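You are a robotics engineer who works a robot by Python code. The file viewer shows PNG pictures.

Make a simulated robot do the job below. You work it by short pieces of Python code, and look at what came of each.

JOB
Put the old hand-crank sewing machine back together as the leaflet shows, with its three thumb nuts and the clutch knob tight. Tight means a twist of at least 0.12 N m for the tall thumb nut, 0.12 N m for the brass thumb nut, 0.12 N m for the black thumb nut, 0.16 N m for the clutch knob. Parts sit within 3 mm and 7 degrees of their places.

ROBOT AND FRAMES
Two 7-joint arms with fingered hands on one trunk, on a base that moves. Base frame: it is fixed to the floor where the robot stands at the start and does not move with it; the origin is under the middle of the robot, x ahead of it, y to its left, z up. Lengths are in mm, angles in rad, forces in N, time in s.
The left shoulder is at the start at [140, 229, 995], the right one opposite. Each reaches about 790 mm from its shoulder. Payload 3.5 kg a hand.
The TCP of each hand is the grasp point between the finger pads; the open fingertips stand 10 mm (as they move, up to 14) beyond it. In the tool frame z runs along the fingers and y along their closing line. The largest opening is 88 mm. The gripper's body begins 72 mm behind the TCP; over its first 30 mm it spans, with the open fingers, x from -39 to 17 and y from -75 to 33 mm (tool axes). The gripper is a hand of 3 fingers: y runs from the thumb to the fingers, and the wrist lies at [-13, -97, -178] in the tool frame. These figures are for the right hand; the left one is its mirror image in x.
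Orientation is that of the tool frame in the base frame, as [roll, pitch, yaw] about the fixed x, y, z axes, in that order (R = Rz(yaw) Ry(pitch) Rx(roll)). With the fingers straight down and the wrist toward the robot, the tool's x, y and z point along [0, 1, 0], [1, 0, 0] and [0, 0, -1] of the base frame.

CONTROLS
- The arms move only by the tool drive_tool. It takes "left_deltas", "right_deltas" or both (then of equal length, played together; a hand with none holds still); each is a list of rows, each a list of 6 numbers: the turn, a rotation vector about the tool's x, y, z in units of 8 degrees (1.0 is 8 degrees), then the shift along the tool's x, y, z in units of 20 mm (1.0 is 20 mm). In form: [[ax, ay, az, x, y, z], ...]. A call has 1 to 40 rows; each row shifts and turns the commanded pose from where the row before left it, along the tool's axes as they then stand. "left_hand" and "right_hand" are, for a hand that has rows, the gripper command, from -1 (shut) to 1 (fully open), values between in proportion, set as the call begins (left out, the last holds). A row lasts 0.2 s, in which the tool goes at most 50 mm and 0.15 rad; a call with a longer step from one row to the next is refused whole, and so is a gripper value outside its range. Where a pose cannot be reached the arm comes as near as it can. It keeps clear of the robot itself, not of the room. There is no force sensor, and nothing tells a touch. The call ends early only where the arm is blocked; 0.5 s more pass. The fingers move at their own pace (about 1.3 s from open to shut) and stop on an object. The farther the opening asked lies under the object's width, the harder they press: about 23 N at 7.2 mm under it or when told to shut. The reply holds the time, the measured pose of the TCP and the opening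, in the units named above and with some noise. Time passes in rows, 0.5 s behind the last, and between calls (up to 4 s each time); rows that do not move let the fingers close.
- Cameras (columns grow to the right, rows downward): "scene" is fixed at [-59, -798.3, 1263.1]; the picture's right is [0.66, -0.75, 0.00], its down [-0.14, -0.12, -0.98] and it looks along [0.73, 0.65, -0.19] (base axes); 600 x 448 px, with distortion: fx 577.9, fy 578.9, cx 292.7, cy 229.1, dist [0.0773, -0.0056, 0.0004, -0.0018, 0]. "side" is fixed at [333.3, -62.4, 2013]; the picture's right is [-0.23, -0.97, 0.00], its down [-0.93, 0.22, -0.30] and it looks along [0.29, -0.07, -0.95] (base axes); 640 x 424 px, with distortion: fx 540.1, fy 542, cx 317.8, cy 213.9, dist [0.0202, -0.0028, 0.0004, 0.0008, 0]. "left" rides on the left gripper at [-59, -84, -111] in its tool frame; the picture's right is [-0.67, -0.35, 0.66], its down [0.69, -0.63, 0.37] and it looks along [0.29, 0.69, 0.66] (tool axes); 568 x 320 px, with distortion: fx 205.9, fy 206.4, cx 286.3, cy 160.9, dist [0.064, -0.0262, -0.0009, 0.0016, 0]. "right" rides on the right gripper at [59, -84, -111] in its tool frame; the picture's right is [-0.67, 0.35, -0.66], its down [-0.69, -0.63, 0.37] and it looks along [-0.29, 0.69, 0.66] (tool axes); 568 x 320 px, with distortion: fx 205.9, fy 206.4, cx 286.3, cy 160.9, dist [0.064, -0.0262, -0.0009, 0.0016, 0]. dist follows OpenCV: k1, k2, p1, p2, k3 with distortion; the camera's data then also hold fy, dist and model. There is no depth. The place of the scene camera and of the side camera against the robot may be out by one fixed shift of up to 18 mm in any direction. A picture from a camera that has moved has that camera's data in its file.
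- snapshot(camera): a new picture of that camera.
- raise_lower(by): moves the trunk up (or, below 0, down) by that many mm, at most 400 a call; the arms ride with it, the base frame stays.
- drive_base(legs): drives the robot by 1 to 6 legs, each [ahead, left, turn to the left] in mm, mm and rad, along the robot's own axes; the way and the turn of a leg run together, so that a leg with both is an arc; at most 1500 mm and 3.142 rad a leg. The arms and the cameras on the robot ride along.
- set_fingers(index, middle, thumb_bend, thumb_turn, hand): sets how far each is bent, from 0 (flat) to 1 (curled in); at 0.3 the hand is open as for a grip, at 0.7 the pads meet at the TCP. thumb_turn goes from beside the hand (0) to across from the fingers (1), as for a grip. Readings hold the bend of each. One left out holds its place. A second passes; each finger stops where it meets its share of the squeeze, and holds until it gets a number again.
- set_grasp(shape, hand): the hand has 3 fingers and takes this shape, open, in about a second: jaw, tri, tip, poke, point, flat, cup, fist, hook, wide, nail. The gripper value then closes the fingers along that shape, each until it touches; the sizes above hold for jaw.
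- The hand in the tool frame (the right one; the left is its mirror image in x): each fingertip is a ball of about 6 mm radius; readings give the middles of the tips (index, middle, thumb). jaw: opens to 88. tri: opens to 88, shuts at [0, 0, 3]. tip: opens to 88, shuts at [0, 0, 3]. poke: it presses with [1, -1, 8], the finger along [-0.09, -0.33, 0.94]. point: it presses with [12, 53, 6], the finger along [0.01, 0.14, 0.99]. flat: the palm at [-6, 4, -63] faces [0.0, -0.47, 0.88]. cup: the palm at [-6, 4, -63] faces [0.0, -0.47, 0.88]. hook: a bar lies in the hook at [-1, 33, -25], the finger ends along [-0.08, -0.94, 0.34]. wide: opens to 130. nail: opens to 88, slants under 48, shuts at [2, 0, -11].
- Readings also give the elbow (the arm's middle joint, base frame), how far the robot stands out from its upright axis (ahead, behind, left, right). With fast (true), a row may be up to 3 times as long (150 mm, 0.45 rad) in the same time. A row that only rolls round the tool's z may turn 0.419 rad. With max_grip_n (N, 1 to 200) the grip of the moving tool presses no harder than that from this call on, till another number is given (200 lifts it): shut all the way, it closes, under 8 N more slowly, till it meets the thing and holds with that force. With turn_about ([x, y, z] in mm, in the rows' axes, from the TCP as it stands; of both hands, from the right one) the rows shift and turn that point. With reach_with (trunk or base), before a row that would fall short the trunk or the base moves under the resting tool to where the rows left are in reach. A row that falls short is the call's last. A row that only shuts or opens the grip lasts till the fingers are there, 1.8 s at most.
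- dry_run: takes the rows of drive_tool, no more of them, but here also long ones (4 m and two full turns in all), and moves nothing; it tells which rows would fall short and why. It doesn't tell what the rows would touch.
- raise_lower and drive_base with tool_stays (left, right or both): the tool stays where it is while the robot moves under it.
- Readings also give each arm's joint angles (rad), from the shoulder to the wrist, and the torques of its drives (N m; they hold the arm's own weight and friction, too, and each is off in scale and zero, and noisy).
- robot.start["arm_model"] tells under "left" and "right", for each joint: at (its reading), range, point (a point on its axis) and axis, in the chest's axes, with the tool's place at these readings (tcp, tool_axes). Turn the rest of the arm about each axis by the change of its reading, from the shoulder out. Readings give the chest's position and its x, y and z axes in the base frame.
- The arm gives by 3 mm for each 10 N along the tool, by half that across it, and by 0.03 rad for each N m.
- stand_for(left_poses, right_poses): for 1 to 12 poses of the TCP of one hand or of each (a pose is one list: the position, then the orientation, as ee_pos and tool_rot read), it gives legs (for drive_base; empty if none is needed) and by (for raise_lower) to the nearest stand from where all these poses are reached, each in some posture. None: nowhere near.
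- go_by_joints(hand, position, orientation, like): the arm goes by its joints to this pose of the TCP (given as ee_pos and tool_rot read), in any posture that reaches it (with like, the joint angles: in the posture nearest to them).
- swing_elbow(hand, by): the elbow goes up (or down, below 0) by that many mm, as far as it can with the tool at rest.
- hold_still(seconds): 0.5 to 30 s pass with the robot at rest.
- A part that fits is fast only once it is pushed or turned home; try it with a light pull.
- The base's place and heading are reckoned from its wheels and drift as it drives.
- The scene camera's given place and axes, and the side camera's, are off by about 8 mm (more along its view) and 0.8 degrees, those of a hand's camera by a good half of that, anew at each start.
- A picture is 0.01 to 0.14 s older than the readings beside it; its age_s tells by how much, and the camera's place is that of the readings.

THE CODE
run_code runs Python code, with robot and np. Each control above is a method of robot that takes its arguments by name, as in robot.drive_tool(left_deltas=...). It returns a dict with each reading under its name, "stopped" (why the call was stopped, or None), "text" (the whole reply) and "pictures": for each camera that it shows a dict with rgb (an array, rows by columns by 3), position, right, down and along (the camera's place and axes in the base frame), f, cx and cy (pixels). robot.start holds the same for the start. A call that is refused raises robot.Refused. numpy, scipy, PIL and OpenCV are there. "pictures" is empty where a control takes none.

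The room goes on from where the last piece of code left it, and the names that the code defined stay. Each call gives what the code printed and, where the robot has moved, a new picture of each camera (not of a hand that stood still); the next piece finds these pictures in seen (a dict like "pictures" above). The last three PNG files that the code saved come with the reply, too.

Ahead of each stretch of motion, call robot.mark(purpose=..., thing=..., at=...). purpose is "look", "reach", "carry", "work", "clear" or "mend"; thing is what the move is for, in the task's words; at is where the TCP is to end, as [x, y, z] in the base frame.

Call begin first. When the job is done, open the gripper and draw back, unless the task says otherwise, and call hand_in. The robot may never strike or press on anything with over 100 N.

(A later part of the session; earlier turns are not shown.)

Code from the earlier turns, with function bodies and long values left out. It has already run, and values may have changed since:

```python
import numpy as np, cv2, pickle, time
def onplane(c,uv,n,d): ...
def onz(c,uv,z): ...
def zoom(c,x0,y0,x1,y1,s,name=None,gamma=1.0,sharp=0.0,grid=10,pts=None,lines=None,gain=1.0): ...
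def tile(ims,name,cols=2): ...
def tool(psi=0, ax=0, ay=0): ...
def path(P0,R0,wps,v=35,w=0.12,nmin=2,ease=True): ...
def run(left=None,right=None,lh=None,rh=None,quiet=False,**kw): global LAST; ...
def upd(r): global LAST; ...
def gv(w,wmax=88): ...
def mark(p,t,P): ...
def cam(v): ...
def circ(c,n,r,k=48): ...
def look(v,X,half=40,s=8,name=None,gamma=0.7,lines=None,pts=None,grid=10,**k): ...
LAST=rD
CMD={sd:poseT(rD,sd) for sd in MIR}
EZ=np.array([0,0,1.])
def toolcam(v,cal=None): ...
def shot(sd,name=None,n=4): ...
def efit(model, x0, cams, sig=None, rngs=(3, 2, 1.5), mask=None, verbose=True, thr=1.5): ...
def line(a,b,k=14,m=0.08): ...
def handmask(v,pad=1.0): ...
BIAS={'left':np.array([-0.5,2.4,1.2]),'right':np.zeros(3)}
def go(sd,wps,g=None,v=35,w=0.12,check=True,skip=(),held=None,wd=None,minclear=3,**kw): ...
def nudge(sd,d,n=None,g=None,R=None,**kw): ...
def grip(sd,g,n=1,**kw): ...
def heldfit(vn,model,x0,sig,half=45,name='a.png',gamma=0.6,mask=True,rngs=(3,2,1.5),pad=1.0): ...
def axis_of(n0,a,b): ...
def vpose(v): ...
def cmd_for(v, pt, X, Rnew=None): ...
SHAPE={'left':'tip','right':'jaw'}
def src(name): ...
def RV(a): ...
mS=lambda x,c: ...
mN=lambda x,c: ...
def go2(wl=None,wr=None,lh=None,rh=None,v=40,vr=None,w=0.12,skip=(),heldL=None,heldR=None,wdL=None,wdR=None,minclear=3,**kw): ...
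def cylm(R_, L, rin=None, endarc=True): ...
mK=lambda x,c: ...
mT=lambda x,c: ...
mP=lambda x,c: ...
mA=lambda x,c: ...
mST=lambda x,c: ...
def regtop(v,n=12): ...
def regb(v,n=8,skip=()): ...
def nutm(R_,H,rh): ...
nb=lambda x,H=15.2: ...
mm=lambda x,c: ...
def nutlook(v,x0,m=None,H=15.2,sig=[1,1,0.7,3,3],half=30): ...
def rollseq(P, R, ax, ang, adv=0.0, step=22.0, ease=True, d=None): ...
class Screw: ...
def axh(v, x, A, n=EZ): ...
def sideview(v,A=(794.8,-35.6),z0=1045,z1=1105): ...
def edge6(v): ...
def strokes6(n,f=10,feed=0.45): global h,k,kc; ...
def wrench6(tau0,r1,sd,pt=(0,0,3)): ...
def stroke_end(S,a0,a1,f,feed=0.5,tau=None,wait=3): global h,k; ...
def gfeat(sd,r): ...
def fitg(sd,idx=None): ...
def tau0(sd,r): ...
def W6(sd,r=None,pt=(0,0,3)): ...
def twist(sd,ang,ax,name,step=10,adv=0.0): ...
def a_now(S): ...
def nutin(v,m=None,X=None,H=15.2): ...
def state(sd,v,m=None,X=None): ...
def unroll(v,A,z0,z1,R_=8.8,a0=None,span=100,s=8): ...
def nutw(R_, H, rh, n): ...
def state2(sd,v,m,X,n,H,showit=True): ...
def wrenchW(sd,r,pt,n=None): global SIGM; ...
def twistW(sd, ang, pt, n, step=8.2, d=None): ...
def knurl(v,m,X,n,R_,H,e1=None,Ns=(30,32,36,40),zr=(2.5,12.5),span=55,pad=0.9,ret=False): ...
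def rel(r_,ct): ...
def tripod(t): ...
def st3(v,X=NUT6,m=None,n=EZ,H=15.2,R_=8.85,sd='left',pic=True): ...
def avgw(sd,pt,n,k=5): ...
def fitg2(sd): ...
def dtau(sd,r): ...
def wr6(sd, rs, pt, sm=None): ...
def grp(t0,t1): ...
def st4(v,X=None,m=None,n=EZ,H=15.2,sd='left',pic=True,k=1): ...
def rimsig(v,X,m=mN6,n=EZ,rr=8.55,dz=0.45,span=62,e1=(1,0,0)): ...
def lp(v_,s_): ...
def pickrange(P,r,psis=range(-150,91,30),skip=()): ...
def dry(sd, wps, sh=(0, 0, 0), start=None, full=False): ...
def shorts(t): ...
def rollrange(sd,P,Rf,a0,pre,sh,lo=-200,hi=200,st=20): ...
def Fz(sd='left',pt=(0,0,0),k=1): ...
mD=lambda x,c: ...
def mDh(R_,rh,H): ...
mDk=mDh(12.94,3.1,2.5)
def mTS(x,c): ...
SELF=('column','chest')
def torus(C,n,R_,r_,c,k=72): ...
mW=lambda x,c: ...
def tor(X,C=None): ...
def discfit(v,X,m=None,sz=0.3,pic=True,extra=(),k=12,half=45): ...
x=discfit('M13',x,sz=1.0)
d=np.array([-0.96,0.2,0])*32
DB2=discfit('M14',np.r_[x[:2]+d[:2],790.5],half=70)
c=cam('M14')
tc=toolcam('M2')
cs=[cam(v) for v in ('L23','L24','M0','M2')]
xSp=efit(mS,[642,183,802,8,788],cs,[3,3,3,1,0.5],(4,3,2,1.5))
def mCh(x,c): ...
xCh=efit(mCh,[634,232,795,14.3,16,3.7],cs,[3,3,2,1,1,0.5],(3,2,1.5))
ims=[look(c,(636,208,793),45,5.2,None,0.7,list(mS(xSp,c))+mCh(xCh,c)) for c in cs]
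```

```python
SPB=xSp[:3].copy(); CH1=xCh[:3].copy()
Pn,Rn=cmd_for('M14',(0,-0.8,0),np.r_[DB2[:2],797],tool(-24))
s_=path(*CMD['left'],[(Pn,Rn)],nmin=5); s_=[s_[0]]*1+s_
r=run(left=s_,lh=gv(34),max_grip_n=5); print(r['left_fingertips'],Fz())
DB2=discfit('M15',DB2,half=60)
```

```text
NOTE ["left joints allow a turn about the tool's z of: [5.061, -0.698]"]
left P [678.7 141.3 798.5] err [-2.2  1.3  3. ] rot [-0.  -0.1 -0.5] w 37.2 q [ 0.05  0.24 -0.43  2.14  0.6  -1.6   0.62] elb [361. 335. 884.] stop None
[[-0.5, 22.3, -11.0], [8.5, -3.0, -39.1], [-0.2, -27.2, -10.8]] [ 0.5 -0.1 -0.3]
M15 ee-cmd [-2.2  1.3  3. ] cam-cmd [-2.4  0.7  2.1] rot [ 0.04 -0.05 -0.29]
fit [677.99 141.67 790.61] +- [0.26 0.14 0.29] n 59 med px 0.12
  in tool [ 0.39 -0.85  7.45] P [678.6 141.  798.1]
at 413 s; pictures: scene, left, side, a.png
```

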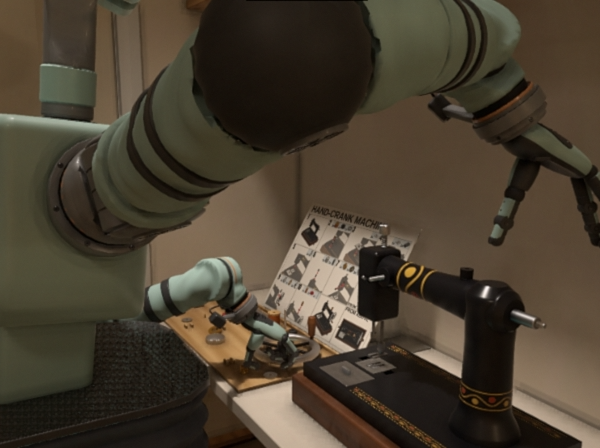

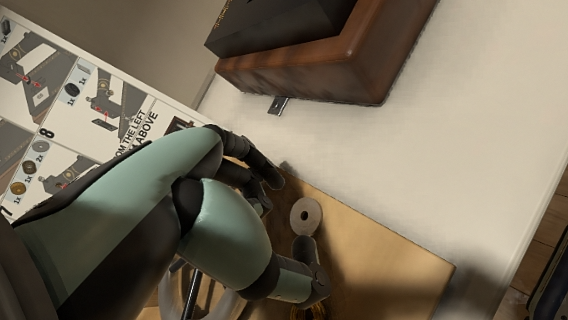

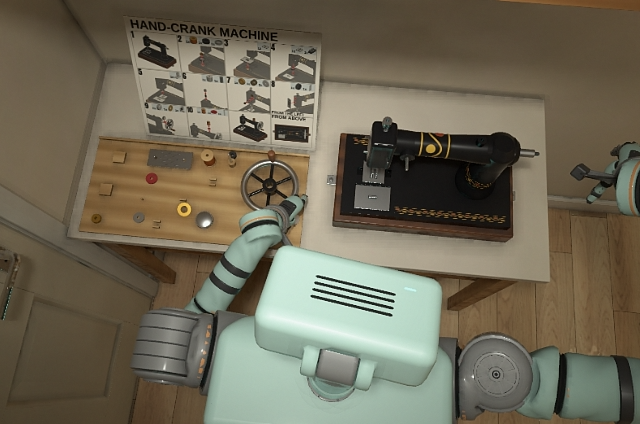

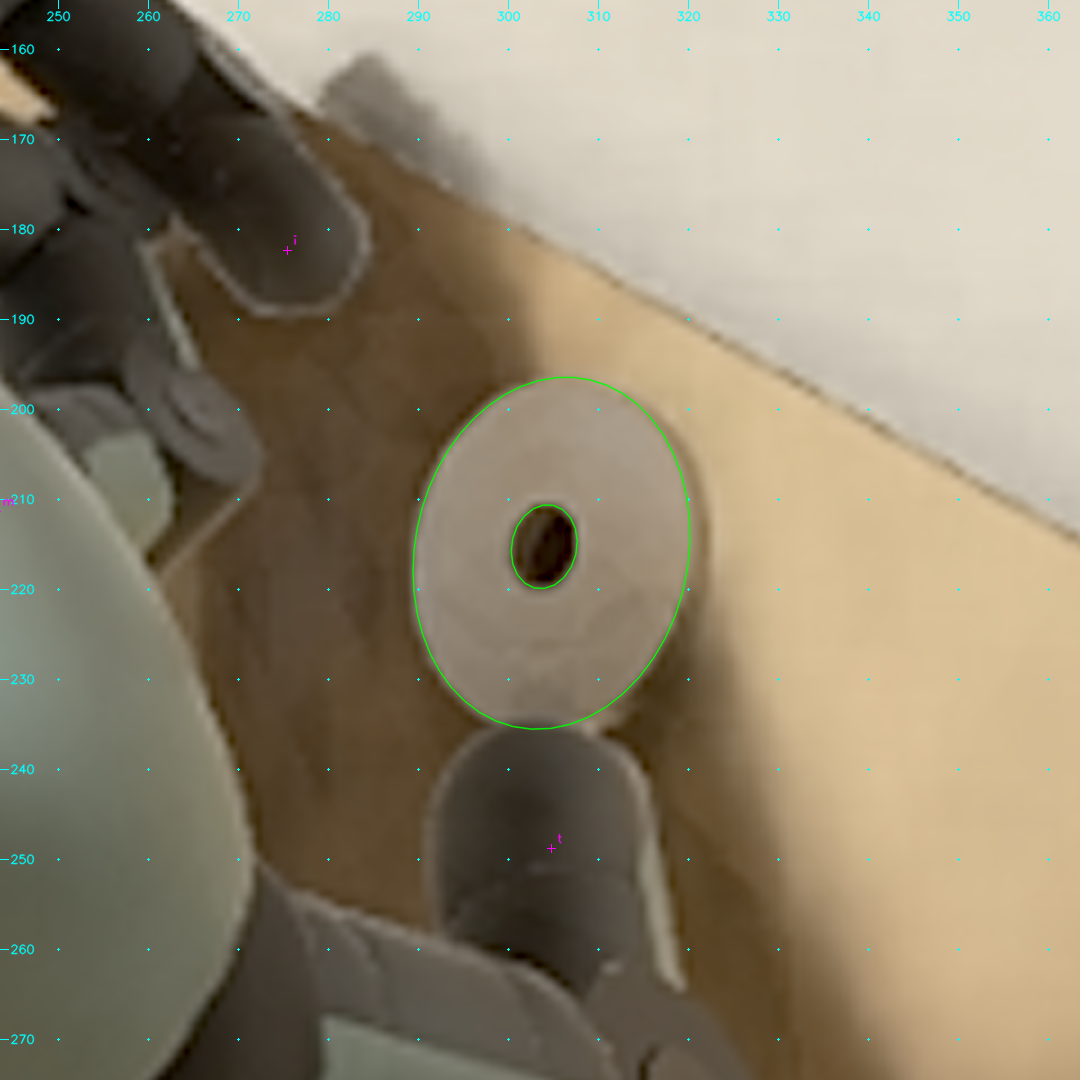

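```python
P,R=CMD['left']
nudge('left',R@np.array([0.7,0,0])+[0,0,-19.5],n=3,quiet=True); f=Fz(pt=(0,0,-5)); print(f)
x=discfit('M16',DB2,sz=1.0,pic=False)
P,R=vpose('M16'); ct=R.T@(x-P)
if 4<f[2]<16 and abs(ct[0]+0.6)<1.6 and abs(ct[1])<3:
    r=grip('left',-1,1,max_grip_n=5,quiet=True); print(r['left_width'],Fz(pt=(0,0,-5)))
    shot('left','M17',8); x17=heldfit('M17',mDk,ct.tolist()+[0,0],[3,3,1,15,15],half=36,pad=0.9,rngs=(4,3,2,1.5))
    r=nudge('left',[0,0,20],n=3); print(r['left_fingertips'])
    shot('left','M18',12); x18=heldfit('M18',mDk,x17,[3,3,3,15,15],half=36,pad=0.9,rngs=(5,3,2,1.5),name='b.png')
```

```text
NOTE ["left joints allow a turn about the tool's z of: [5.061, -0.698]"]
[-0.7  1.1 14.1]
M16 ee-cmd [-1.7 -0.   6.2] cam-cmd [-2.7  0.2  6.2] rot [-0.11 -0.38 -0.3 ]
fit [677.75 140.68 791.23] +- [0.66 0.22 0.73] n 50 med px 0.12
  in tool [-0.49 -0.98 -9.06] P [678.9 140.7 782.2]
NOTE ["left joints allow a turn about the tool's z of: [5.061, -0.698]"]
tips [[-2.2, 19.0, -12.3], [7.8, -2.8, -40.2], [-0.4, -20.9, -12.2]] [0.7, 0.93, 0.47, 1.0]
29.8 [-0.6  0.5 13.4]
M17 ee-cmd [-1.5  0.2  6.4] cam-cmd [-2.5  0.4  6.4] rot [-0.08 -0.32 -0.32]
fit [-1.16 -1.56 -9.29 -0.81  0.28] +- [0.48 0.63 0.89 1.91 1.79] n 67 med px 0.12
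NOTE ["left joints allow a turn about the tool's z of: [5.061, -0.698]"]
left P [678.8 140.9 796.3] err [-2.4  0.3  0.3] rot [ 0.   0.1 -0.4] w 14.5 q [ 0.05  0.25 -0.43  2.14  0.6  -1.59  0.61] elb [360. 339. 885.] stop None
[[-2.6, 5.1, -10.1], [7.8, -2.8, -40.2], [-1.4, -23.5, -10.5]]
M18 ee-cmd [-2.4  0.3  0.3] cam-cmd [-2.4  0.7  0.4] rot [-0.01 -0.03 -0.35]
fit [-1.71 -0.84 -9.52  4.95 11.47] +- [1.05 1.34 1.89 2.9  2.67] n 43 med px 0.39
at 416 s; pictures: scene, left, side, a.png, b.png
```

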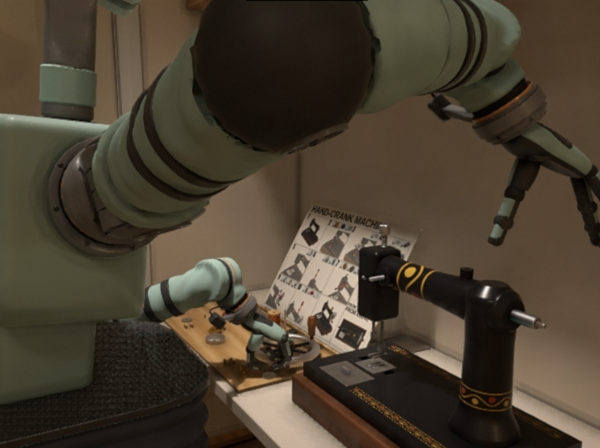

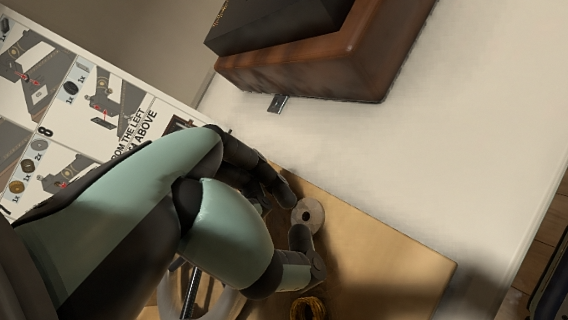

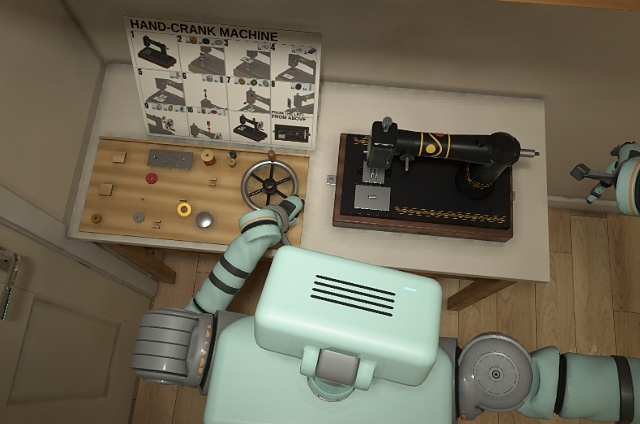

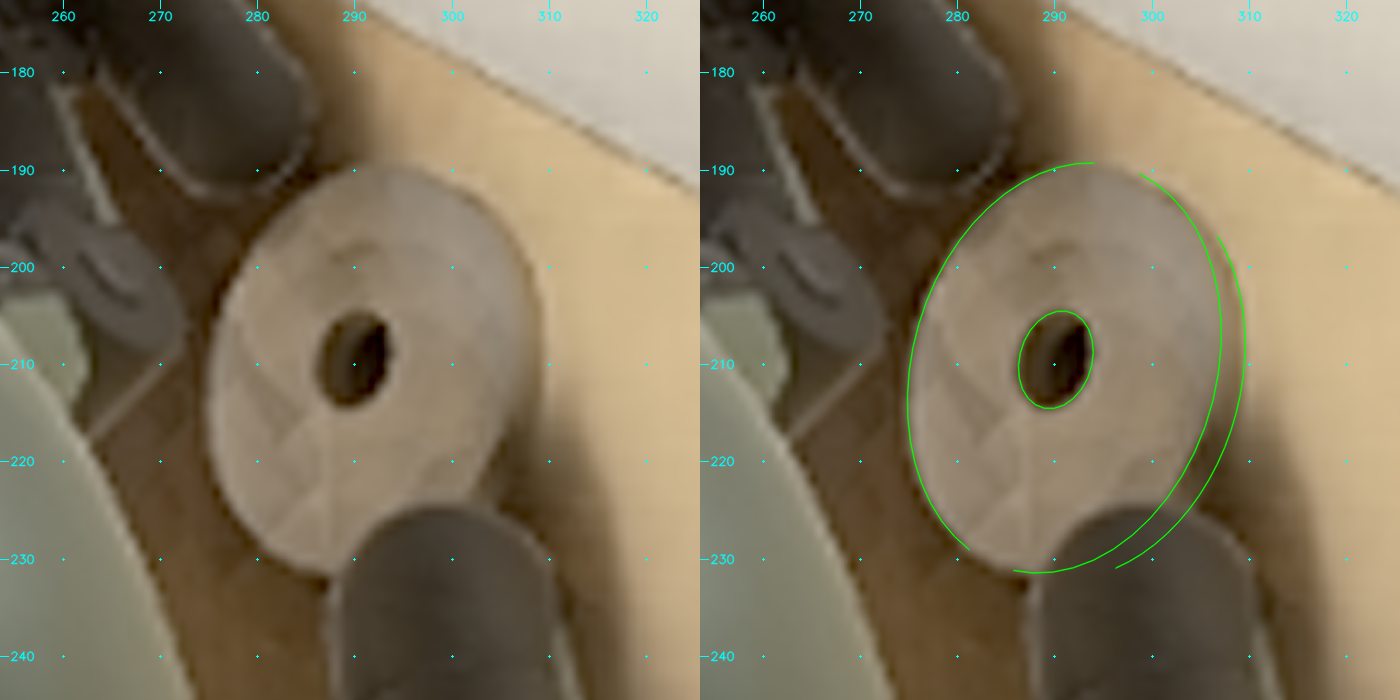

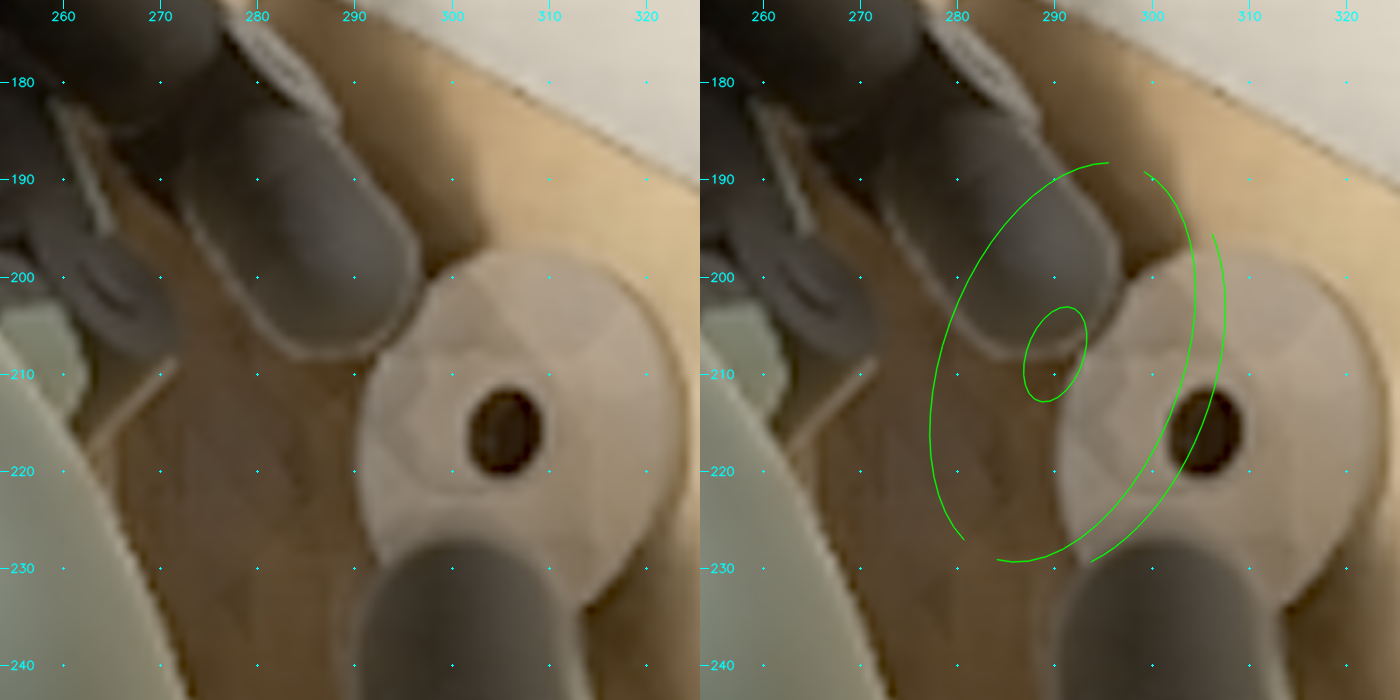

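```python
P,R=CMD['left']
r=run(left=[(P,R),(P,R),(P+[0,0,-7],R),(P+[0,0,-13.5],R),(P+[0,0,-16.3],R)],lh=gv(34),quiet=True); f=Fz(pt=(0,0,-5)); print(f,r['left_width'],r['left_fingertips'])
x=discfit('M16',DB2,sz=1.0,pic=False)
P,R=vpose('M16'); ct=R.T@(x-P)
if 2.5<f[2]<8 and abs(ct[0]+0.6)<1.6 and abs(ct[1])<3:
    r=grip('left',-1,1,max_grip_n=5,quiet=True); print(r['left_width'],Fz(pt=(0,0,-5)))
    shot('left','M17',8); x17=heldfit('M17',mDk,ct.tolist()+[0,0],[3,3,1,15,15],half=36,pad=0.9,rngs=(4,3,2,1.5))
```

```text
NOTE ["left joints allow a turn about the tool's z of: [5.061, -0.698]"]
[ 1.2 -0.5  4.1] 34.1 [[-1.1, 23.3, -12.0], [7.2, -2.9, -39.1], [-0.8, -22.2, -11.0]]
M16 ee-cmd [-1.8 -0.4  3.6] cam-cmd [-3.3  0.4  2.5] rot [-0.15 -0.12 -0.36]
fit [674.77 140.5  790.71] +- [0.65 0.2  0.73] n 49 med px 0.10
  in tool [-1.73 -3.41 -7.99] P [678.6 140.6 782.7]
at 419 s; pictures: scene, left, side
```

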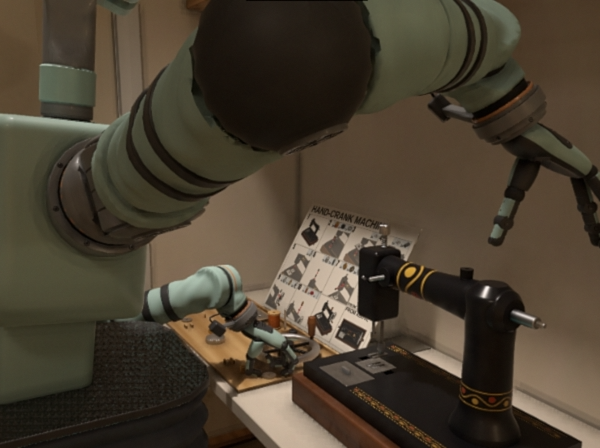

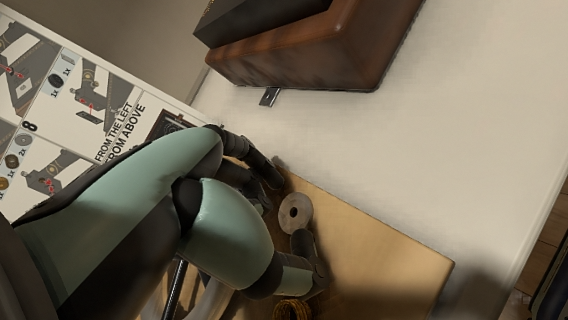

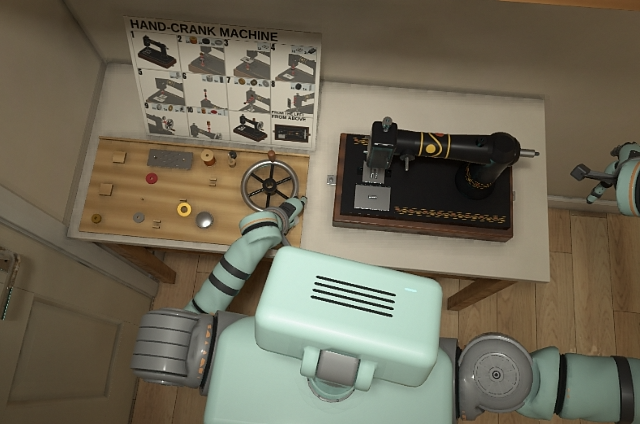

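```python
P,R=CMD['left']
nudge('left',R@np.array([-1.6,-2.2,0.6]),n=1,quiet=True); print(Fz(pt=(0,0,-5)))
r=grip('left',-1,1,max_grip_n=5,quiet=True); print(r['left_width'],Fz(pt=(0,0,-5)))
shot('left','M17',8); x17=heldfit('M17',mDk,[-.5,-1,-8.2,0,0],[3,3,1,15,15],half=36,pad=0.9,rngs=(4,3,2,1.5))
```

```text
NOTE ["left joints allow a turn about the tool's z of: [5.061, -0.698]"]
[ 3.1 -0.1  5.7]
NOTE ["left joints allow a turn about the tool's z of: [5.061, -0.698]"]
tips [[-2.2, 16.8, -11.2], [7.2, -2.9, -39.1], [-1.0, -19.4, -12.1]] [0.71, 0.93, 0.5, 1.0]
25.5 [1.2 0.2 7.2]
M17 ee-cmd [-1.5  0.1  2.8] cam-cmd [-2.1  0.2  3.2] rot [-0.14 -0.19 -0.33]
fit [-0.31 -1.34 -8.5  -2.77  1.02] +- [0.51 0.65 0.9  3.02 2.26] n 64 med px 0.14
at 420 s; pictures: scene, left, side, a.png
```

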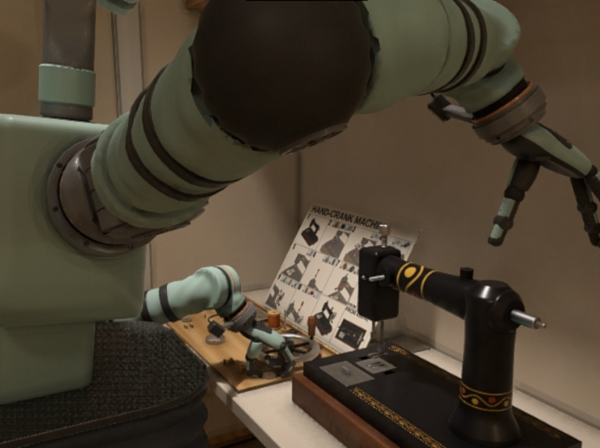

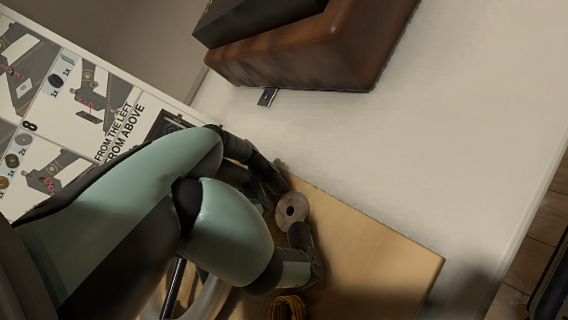

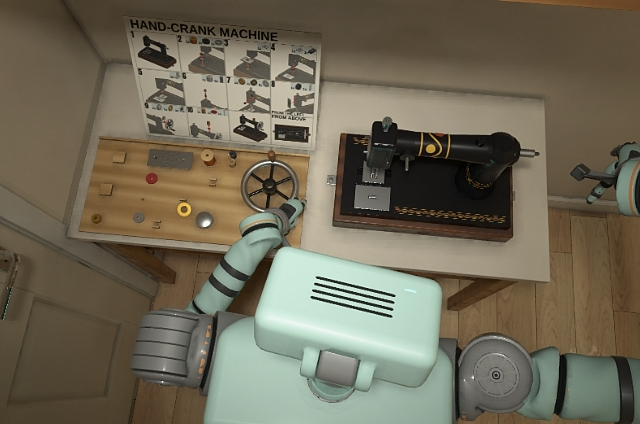

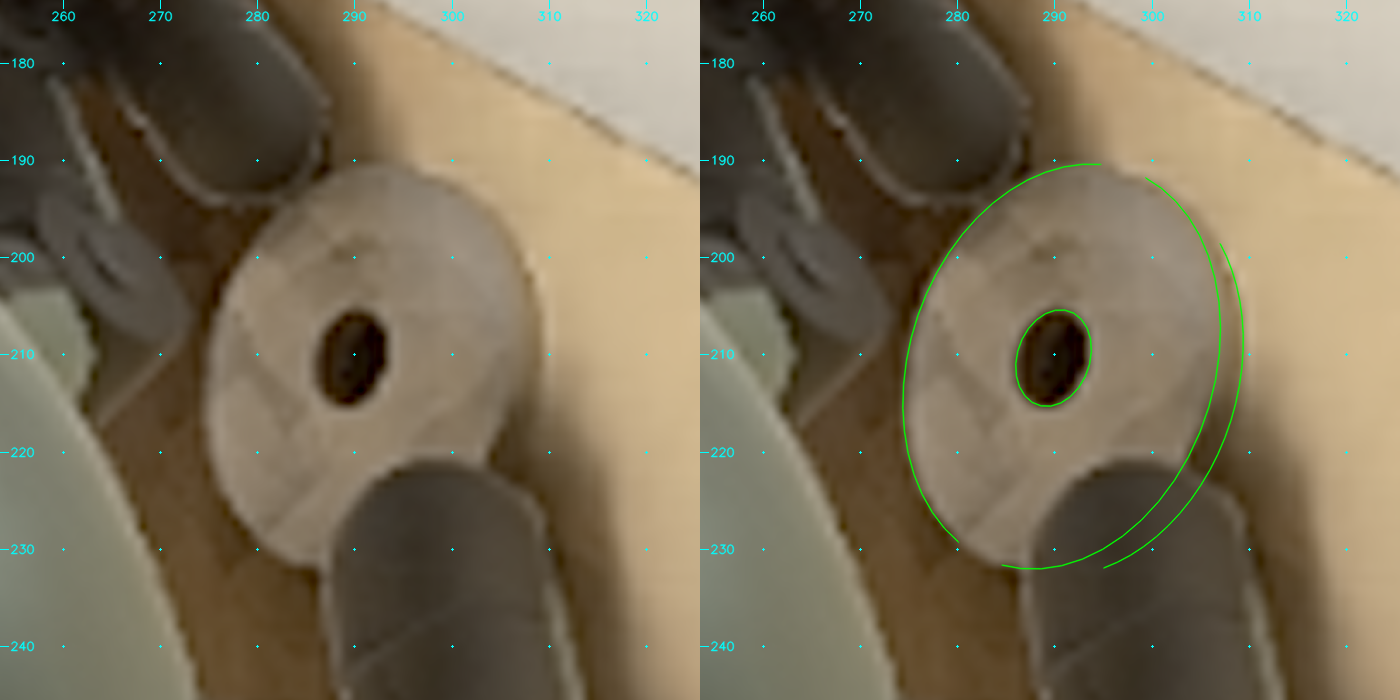

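```python
P,R=CMD['left']
r=run(left=[(P+[0,0,1.5],R)]*2,quiet=True); print(r['left_width'],r['left_fingertips'],Fz(pt=(0,0,-5)))
shot('left','M17b',8); x17=heldfit('M17b',mDk,x17,[3,3,1,15,15],half=36,pad=0.9,rngs=(4,3,2,1.5))
```

```text
NOTE ["left joints allow a turn about the tool's z of: [5.061, -0.698]"]
20.7 [[-2.4, 15.3, -10.5], [6.8, -3.2, -44.3], [-1.5, -16.6, -12.7]] [-0.4  0.8  4.3]
M17b ee-cmd [-1.6  0.6  1.5] cam-cmd [-2.1  0.7  1.9] rot [-0.07 -0.11 -0.32]
fit [-0.69 -0.86 -8.62 -2.53  1.26] +- [0.5  0.64 0.9  2.91 2.09] n 60 med px 0.12
at 421 s; pictures: scene, left, side, a.png
```

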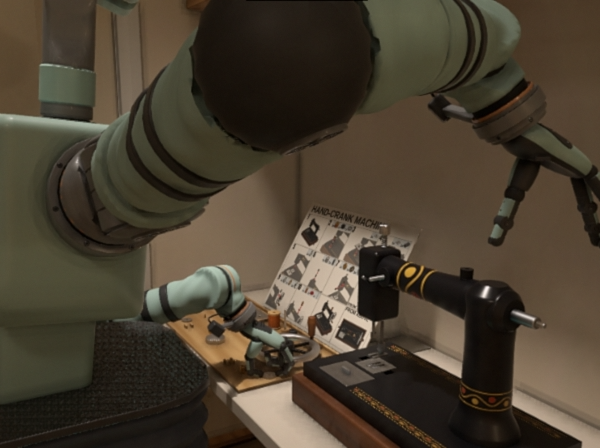

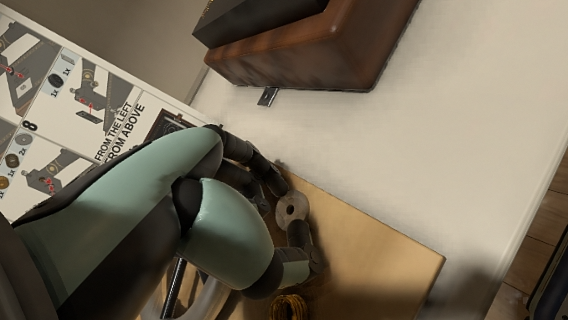

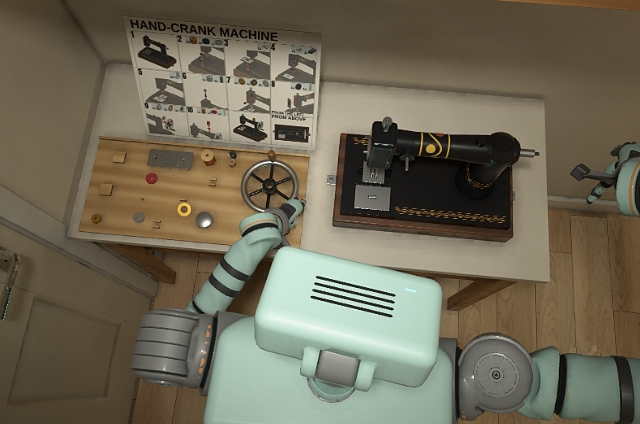

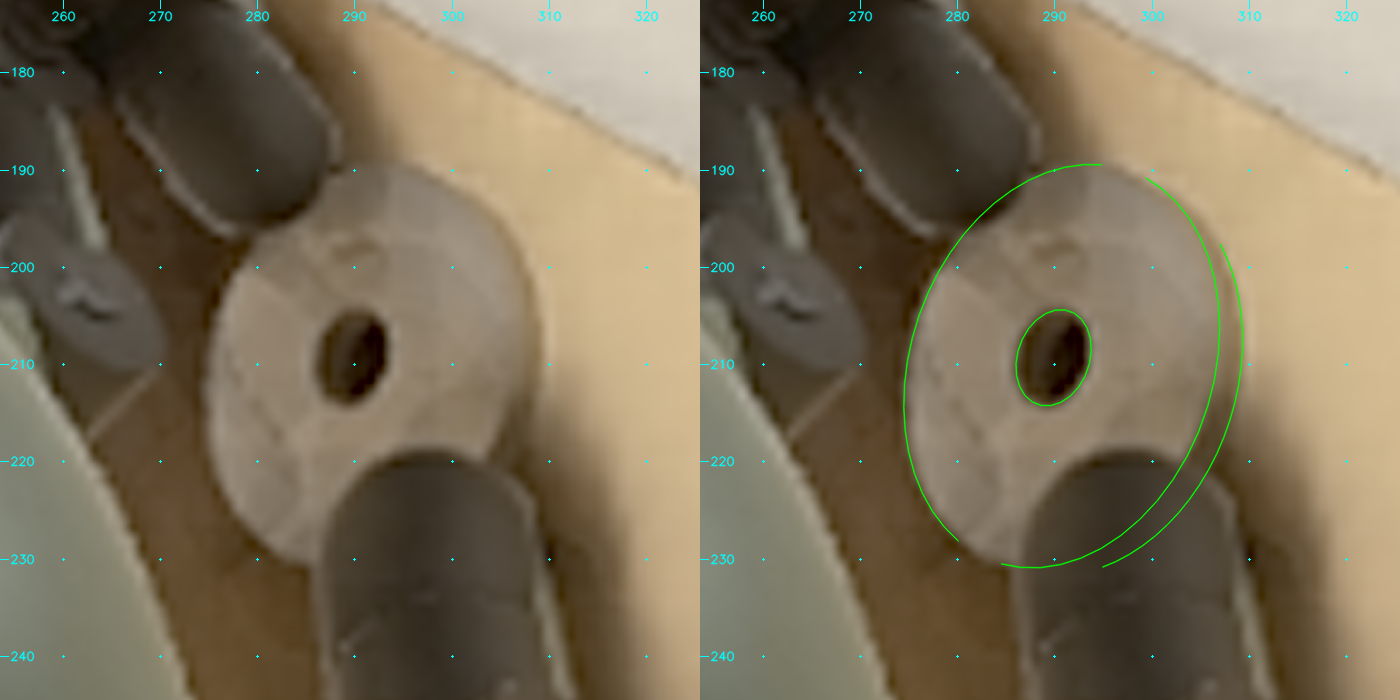

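```python
P,R=CMD['left']
r=run(left=[(P,R),(P+[0,0,3],R),(P+[0,0,10],R),(P+[0,0,19],R)],lh=-1,max_grip_n=2.5); print(r['left_fingertips'])
shot('left','M18',12); x18=heldfit('M18',mDk,x17+[0,0,1,0,0],[3,3,3,15,15],half=36,pad=0.9,rngs=(5,3,2,1.5))
```

```text
NOTE ["left joints allow a turn about the tool's z of: [5.061, -0.698]"]
left P [676.8 139.  801.7] err [-1.7 -1.   2.1] rot [-0.1  0.  -0.3] w 18.2 q [ 0.04  0.24 -0.43  2.16  0.6  -1.61  0.62] elb [360. 337. 887.] stop None
[[-2.4, 15.6, -9.9], [7.2, -3.1, -45.2], [-1.2, -17.1, -10.3]]
M18 ee-cmd [-1.7 -1.   2.1] cam-cmd [-3.   0.1  0.8] rot [-0.   -0.01 -0.42]
fit [-0.72 -1.14 -7.03 -7.41  3.88] +- [0.86 1.21 1.7  2.17 2.15] n 59 med px 0.12
at 422 s; pictures: scene, left, side, a.png
```

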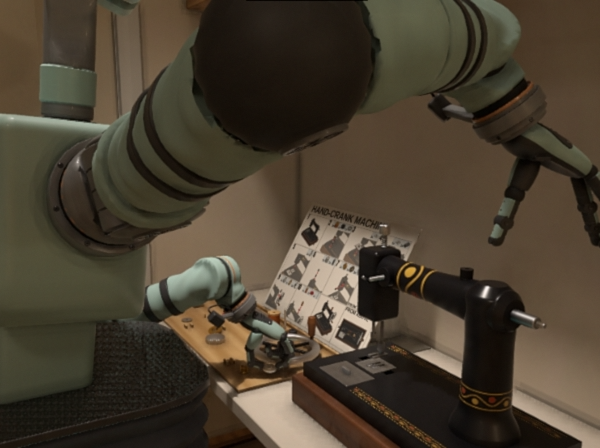

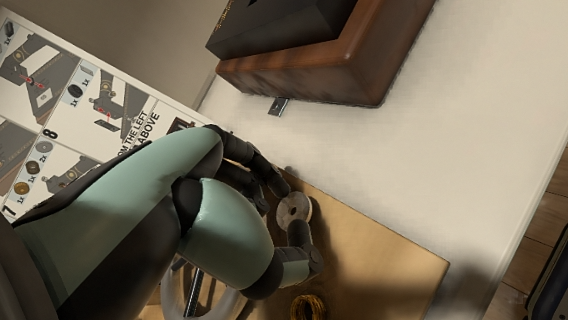

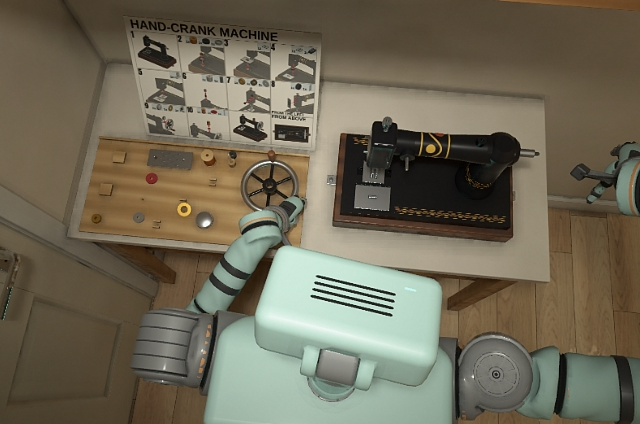

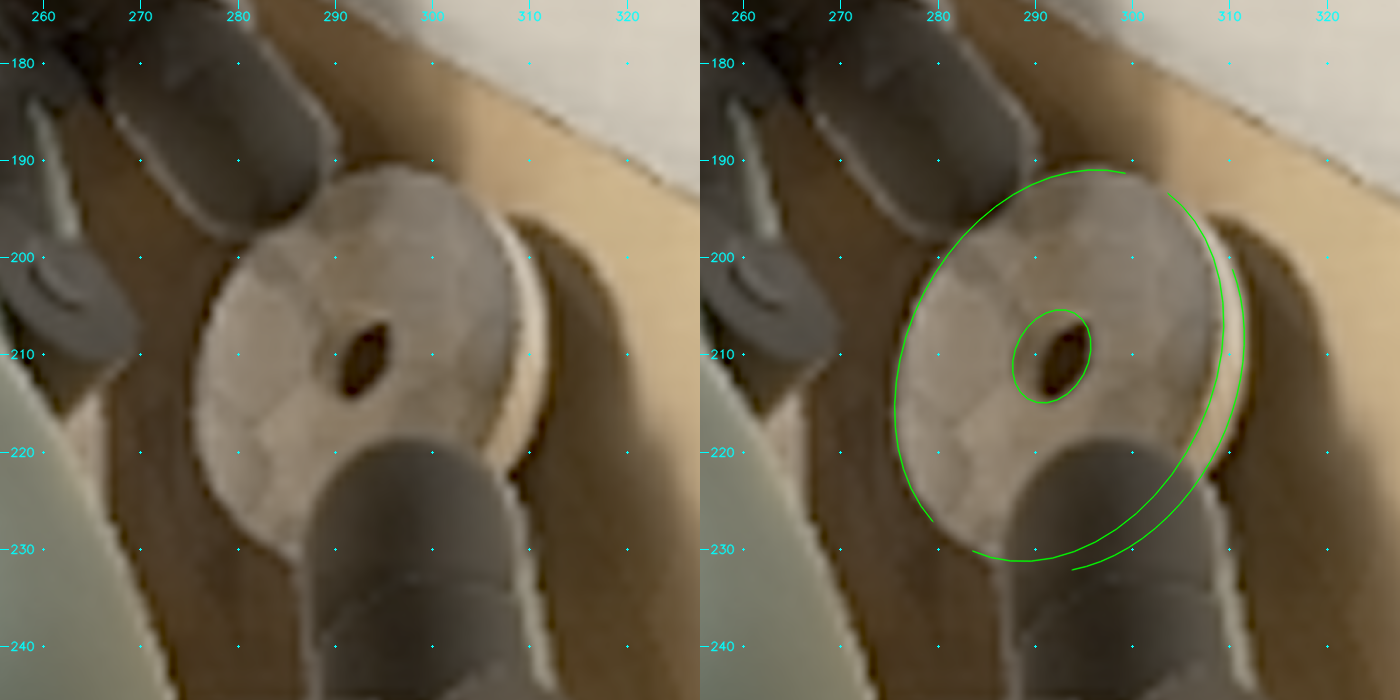

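```python
BIAS['left']=np.array([-2.2,0,1.8]); R=CMD['left'][1]; z=801.3
hb=np.array([-0.7,-1.1,-4.5]); Pe=CH1-R@hb
mark('mend','tension disc',Pe)
wps=[(np.array([654,158,z]),R),(np.array([642,195,z]),R),(Pe+[0,0,5],R),(Pe+[0,0,-0.5],R)]
r=go('left',wps,v=25,skip=SELF+('table','tspring','chock1','chock2','chock3','chock4'),wd=24,minclear=-20)
print(r['left_fingertips'],Fz(pt=(0,0,-5)))
x=discfit('M19',CH1+[0,0,2.5],sz=1.5,extra=mCh(xCh,cam('M18')),half=40)
```

```text
left 6 rows ikerr 0.2 q [-0.16  0.47 -0.26  2.27  0.76 -1.42  0.48] elbow [297. 406. 915.] | fingers/wheel 10@5, tips/wheel 21@2, palm/wheel 47@5, fingers/plinth 75@0
NOTE ["left joints allow a turn about the tool's z of: [5.061, -0.873]"]
left P [636.3 231.2 792.6] err [-1.3 -1.4  3.9] rot [-0.1 -0.2 -0.5] w 18.9 q [-0.16  0.48 -0.26  2.28  0.76 -1.42  0.48] elb [301. 411. 914.] stop None
[[-1.6, 15.8, -10.9], [7.2, -3.1, -45.2], [-1.2, -17.1, -10.3]] [-0.4  0.3  9.1]
M19 ee-cmd [-1.3 -1.4  3.9] cam-cmd [ 0.3 -1.5  3.7] rot [-0.13 -0.23 -0.28]
fit [634.74 230.69 798.09] +- [0.93 0.25 1.15] n 35 med px 0.11
  in tool [-1.4  -1.93 -5.62] P [637.1 231.1 792.5]
at 424 s; pictures: scene, left, side, a.png
```

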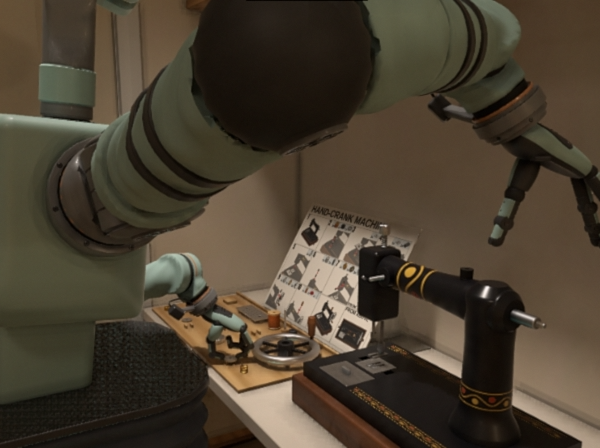

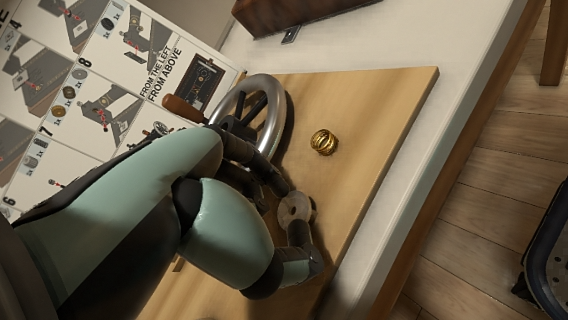

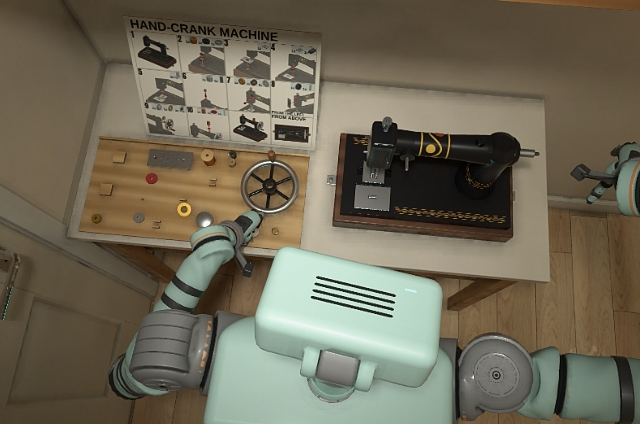

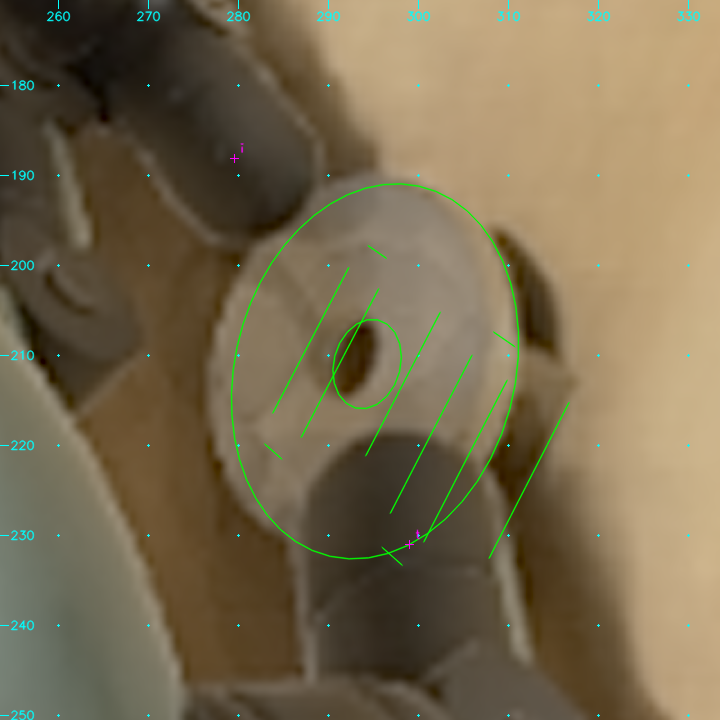

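```python
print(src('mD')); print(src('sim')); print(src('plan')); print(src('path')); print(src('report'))
print(LAST['left_fingertips'],LAST['left_width'],CMD['left'][0],BIAS)
x=discfit('M20',[635,231,798.0],sz=0.5)
```

```text
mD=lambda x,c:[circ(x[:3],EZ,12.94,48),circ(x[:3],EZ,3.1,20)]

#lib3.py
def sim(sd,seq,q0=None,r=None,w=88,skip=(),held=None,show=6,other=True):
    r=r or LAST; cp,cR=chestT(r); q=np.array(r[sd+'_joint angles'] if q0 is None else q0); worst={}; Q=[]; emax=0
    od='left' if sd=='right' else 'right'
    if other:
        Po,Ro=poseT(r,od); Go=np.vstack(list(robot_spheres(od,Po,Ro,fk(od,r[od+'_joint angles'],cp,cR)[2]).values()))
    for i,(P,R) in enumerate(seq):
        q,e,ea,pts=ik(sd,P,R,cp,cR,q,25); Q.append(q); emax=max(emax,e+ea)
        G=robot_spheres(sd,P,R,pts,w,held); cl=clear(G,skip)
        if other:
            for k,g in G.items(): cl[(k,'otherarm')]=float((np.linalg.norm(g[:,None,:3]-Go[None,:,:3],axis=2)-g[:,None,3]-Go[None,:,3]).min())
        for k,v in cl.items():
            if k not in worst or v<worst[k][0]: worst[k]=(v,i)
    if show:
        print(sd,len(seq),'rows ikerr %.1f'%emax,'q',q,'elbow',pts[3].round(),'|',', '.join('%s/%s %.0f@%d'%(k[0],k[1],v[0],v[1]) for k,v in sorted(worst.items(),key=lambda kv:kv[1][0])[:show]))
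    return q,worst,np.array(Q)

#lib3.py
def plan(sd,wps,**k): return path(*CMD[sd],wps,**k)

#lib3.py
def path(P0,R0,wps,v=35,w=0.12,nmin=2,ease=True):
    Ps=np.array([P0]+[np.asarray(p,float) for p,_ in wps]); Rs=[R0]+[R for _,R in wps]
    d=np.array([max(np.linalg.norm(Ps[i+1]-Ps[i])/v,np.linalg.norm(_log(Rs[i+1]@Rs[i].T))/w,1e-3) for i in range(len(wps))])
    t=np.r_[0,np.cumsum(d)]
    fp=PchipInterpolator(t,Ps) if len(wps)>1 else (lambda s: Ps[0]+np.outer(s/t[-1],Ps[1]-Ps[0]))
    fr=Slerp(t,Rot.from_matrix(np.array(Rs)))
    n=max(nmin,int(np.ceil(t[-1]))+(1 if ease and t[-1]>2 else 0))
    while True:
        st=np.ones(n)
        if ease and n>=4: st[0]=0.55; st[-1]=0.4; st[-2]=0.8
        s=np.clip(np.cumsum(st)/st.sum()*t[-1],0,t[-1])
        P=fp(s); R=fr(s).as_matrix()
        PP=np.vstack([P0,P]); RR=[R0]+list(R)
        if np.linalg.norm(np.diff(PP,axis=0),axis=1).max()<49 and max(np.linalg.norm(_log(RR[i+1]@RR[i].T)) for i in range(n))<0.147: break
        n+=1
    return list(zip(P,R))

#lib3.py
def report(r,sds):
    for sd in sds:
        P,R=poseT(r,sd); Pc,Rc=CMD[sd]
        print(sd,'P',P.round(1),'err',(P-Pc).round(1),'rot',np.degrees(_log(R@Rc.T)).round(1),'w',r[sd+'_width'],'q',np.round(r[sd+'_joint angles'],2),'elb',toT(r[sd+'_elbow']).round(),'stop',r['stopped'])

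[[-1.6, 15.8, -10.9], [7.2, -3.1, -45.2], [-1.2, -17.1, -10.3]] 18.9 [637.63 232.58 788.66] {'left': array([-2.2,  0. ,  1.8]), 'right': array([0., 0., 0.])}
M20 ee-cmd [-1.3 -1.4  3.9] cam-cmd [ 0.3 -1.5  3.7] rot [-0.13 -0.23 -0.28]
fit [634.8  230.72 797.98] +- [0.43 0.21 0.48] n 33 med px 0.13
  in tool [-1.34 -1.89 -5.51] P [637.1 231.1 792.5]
at 424 s; pictures: a.png
```

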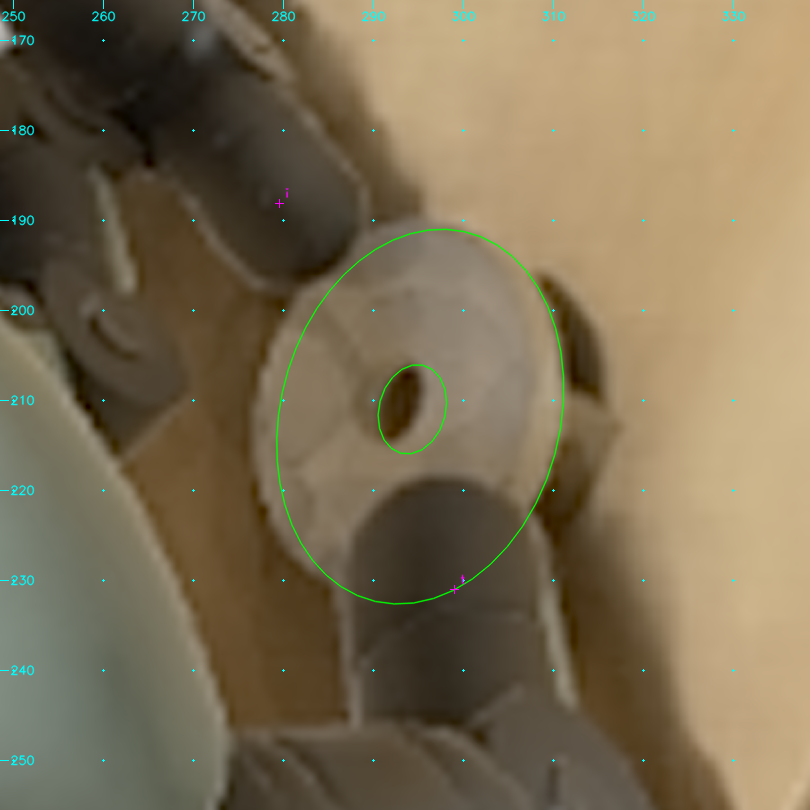

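```python
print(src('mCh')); print(xCh)
c=cam('M20'); c['mask']=handmask('M20',0.9)
mDw=lambda x,c:[circ(x[:3],axis_of(EZ,x[3],x[4]),12.94,48),circ(x[:3],axis_of(EZ,x[3],x[4]),3.1,20)]
p0=onz(c,np.array([292.8,210.5]),798.0); print(p0)
x=efit(mDw,[*p0,0,0],[c],[3,3,1.0,0.1,0.1],(3,2,1.5))
P,R=vpose('M20'); print(R.T@(x[:3]-P))
look(c,x[:3],45,9,'a.png',0.6,list(mDw(x,c))+[(L if not isinstance(L,tuple) else L[0],(255,0,0)) for L in mCh(xCh,c)])
```

```text
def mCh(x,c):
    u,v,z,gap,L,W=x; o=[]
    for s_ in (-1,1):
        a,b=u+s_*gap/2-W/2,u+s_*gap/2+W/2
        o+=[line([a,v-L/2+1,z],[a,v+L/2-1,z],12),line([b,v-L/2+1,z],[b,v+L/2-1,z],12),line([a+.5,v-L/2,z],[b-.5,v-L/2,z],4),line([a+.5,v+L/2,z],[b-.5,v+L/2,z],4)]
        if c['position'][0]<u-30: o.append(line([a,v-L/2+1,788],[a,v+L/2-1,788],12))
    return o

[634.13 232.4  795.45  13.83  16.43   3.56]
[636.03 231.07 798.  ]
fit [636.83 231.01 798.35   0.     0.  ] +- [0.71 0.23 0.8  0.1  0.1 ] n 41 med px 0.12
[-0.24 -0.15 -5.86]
at 424 s; pictures: a.png
```

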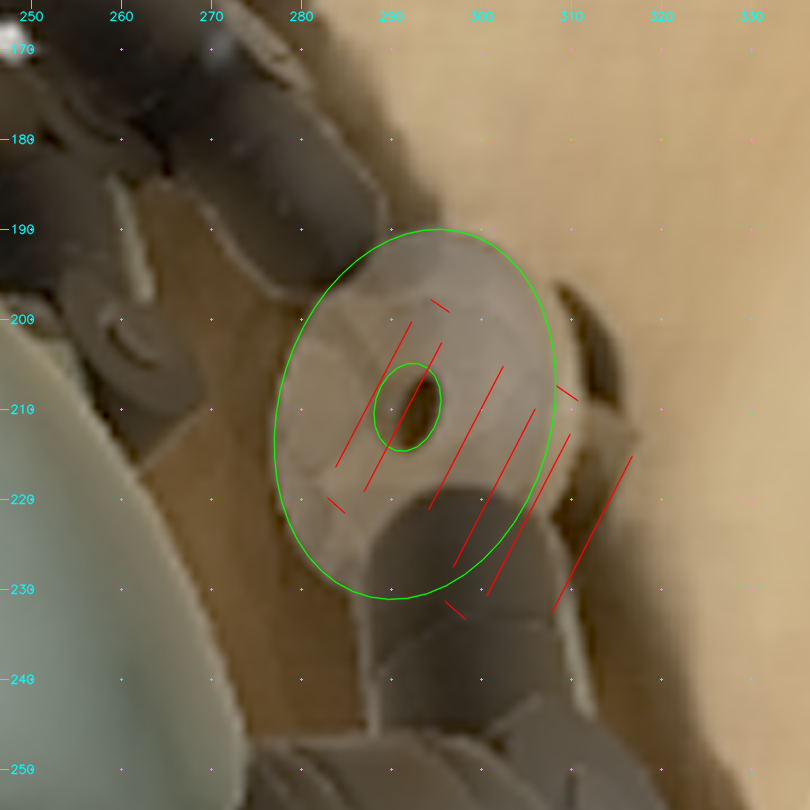

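```python
DB=x[:3].copy()
P,R=CMD['left']
mark('mend','first tension disc',DB+[0,0,2])
r=run(left=[(P+[0,0,1.0],R)],lh=gv(34))
print(LAST['left_fingertips'])
x=discfit('M21',DB,sz=0.5)
```

```text
NOTE ["left joints allow a turn about the tool's z of: [5.061, -0.873]"]
left P [637.  231.1 790.5] err [-0.7 -1.5  0.8] rot [-0.1  0.  -0.3] w 23.6 q [-0.17  0.48 -0.27  2.28  0.76 -1.42  0.48] elb [299. 408. 917.] stop None
[[-2.5, 16.7, -10.5], [7.2, -3.1, -45.2], [-0.5, -20.0, -11.3]]
M21 ee-cmd [-0.7 -1.5  0.8] cam-cmd [-1.3 -0.1 -0.2] rot [ 0.04 -0.05 -0.45]
fit [635.55 231.66 798.36] +- [0.42 0.18 0.46] n 44 med px 0.12
  in tool [-0.57 -0.92 -8.4 ] P [636.7 231.8 790. ]
at 425 s; pictures: scene, left, side, a.png
```

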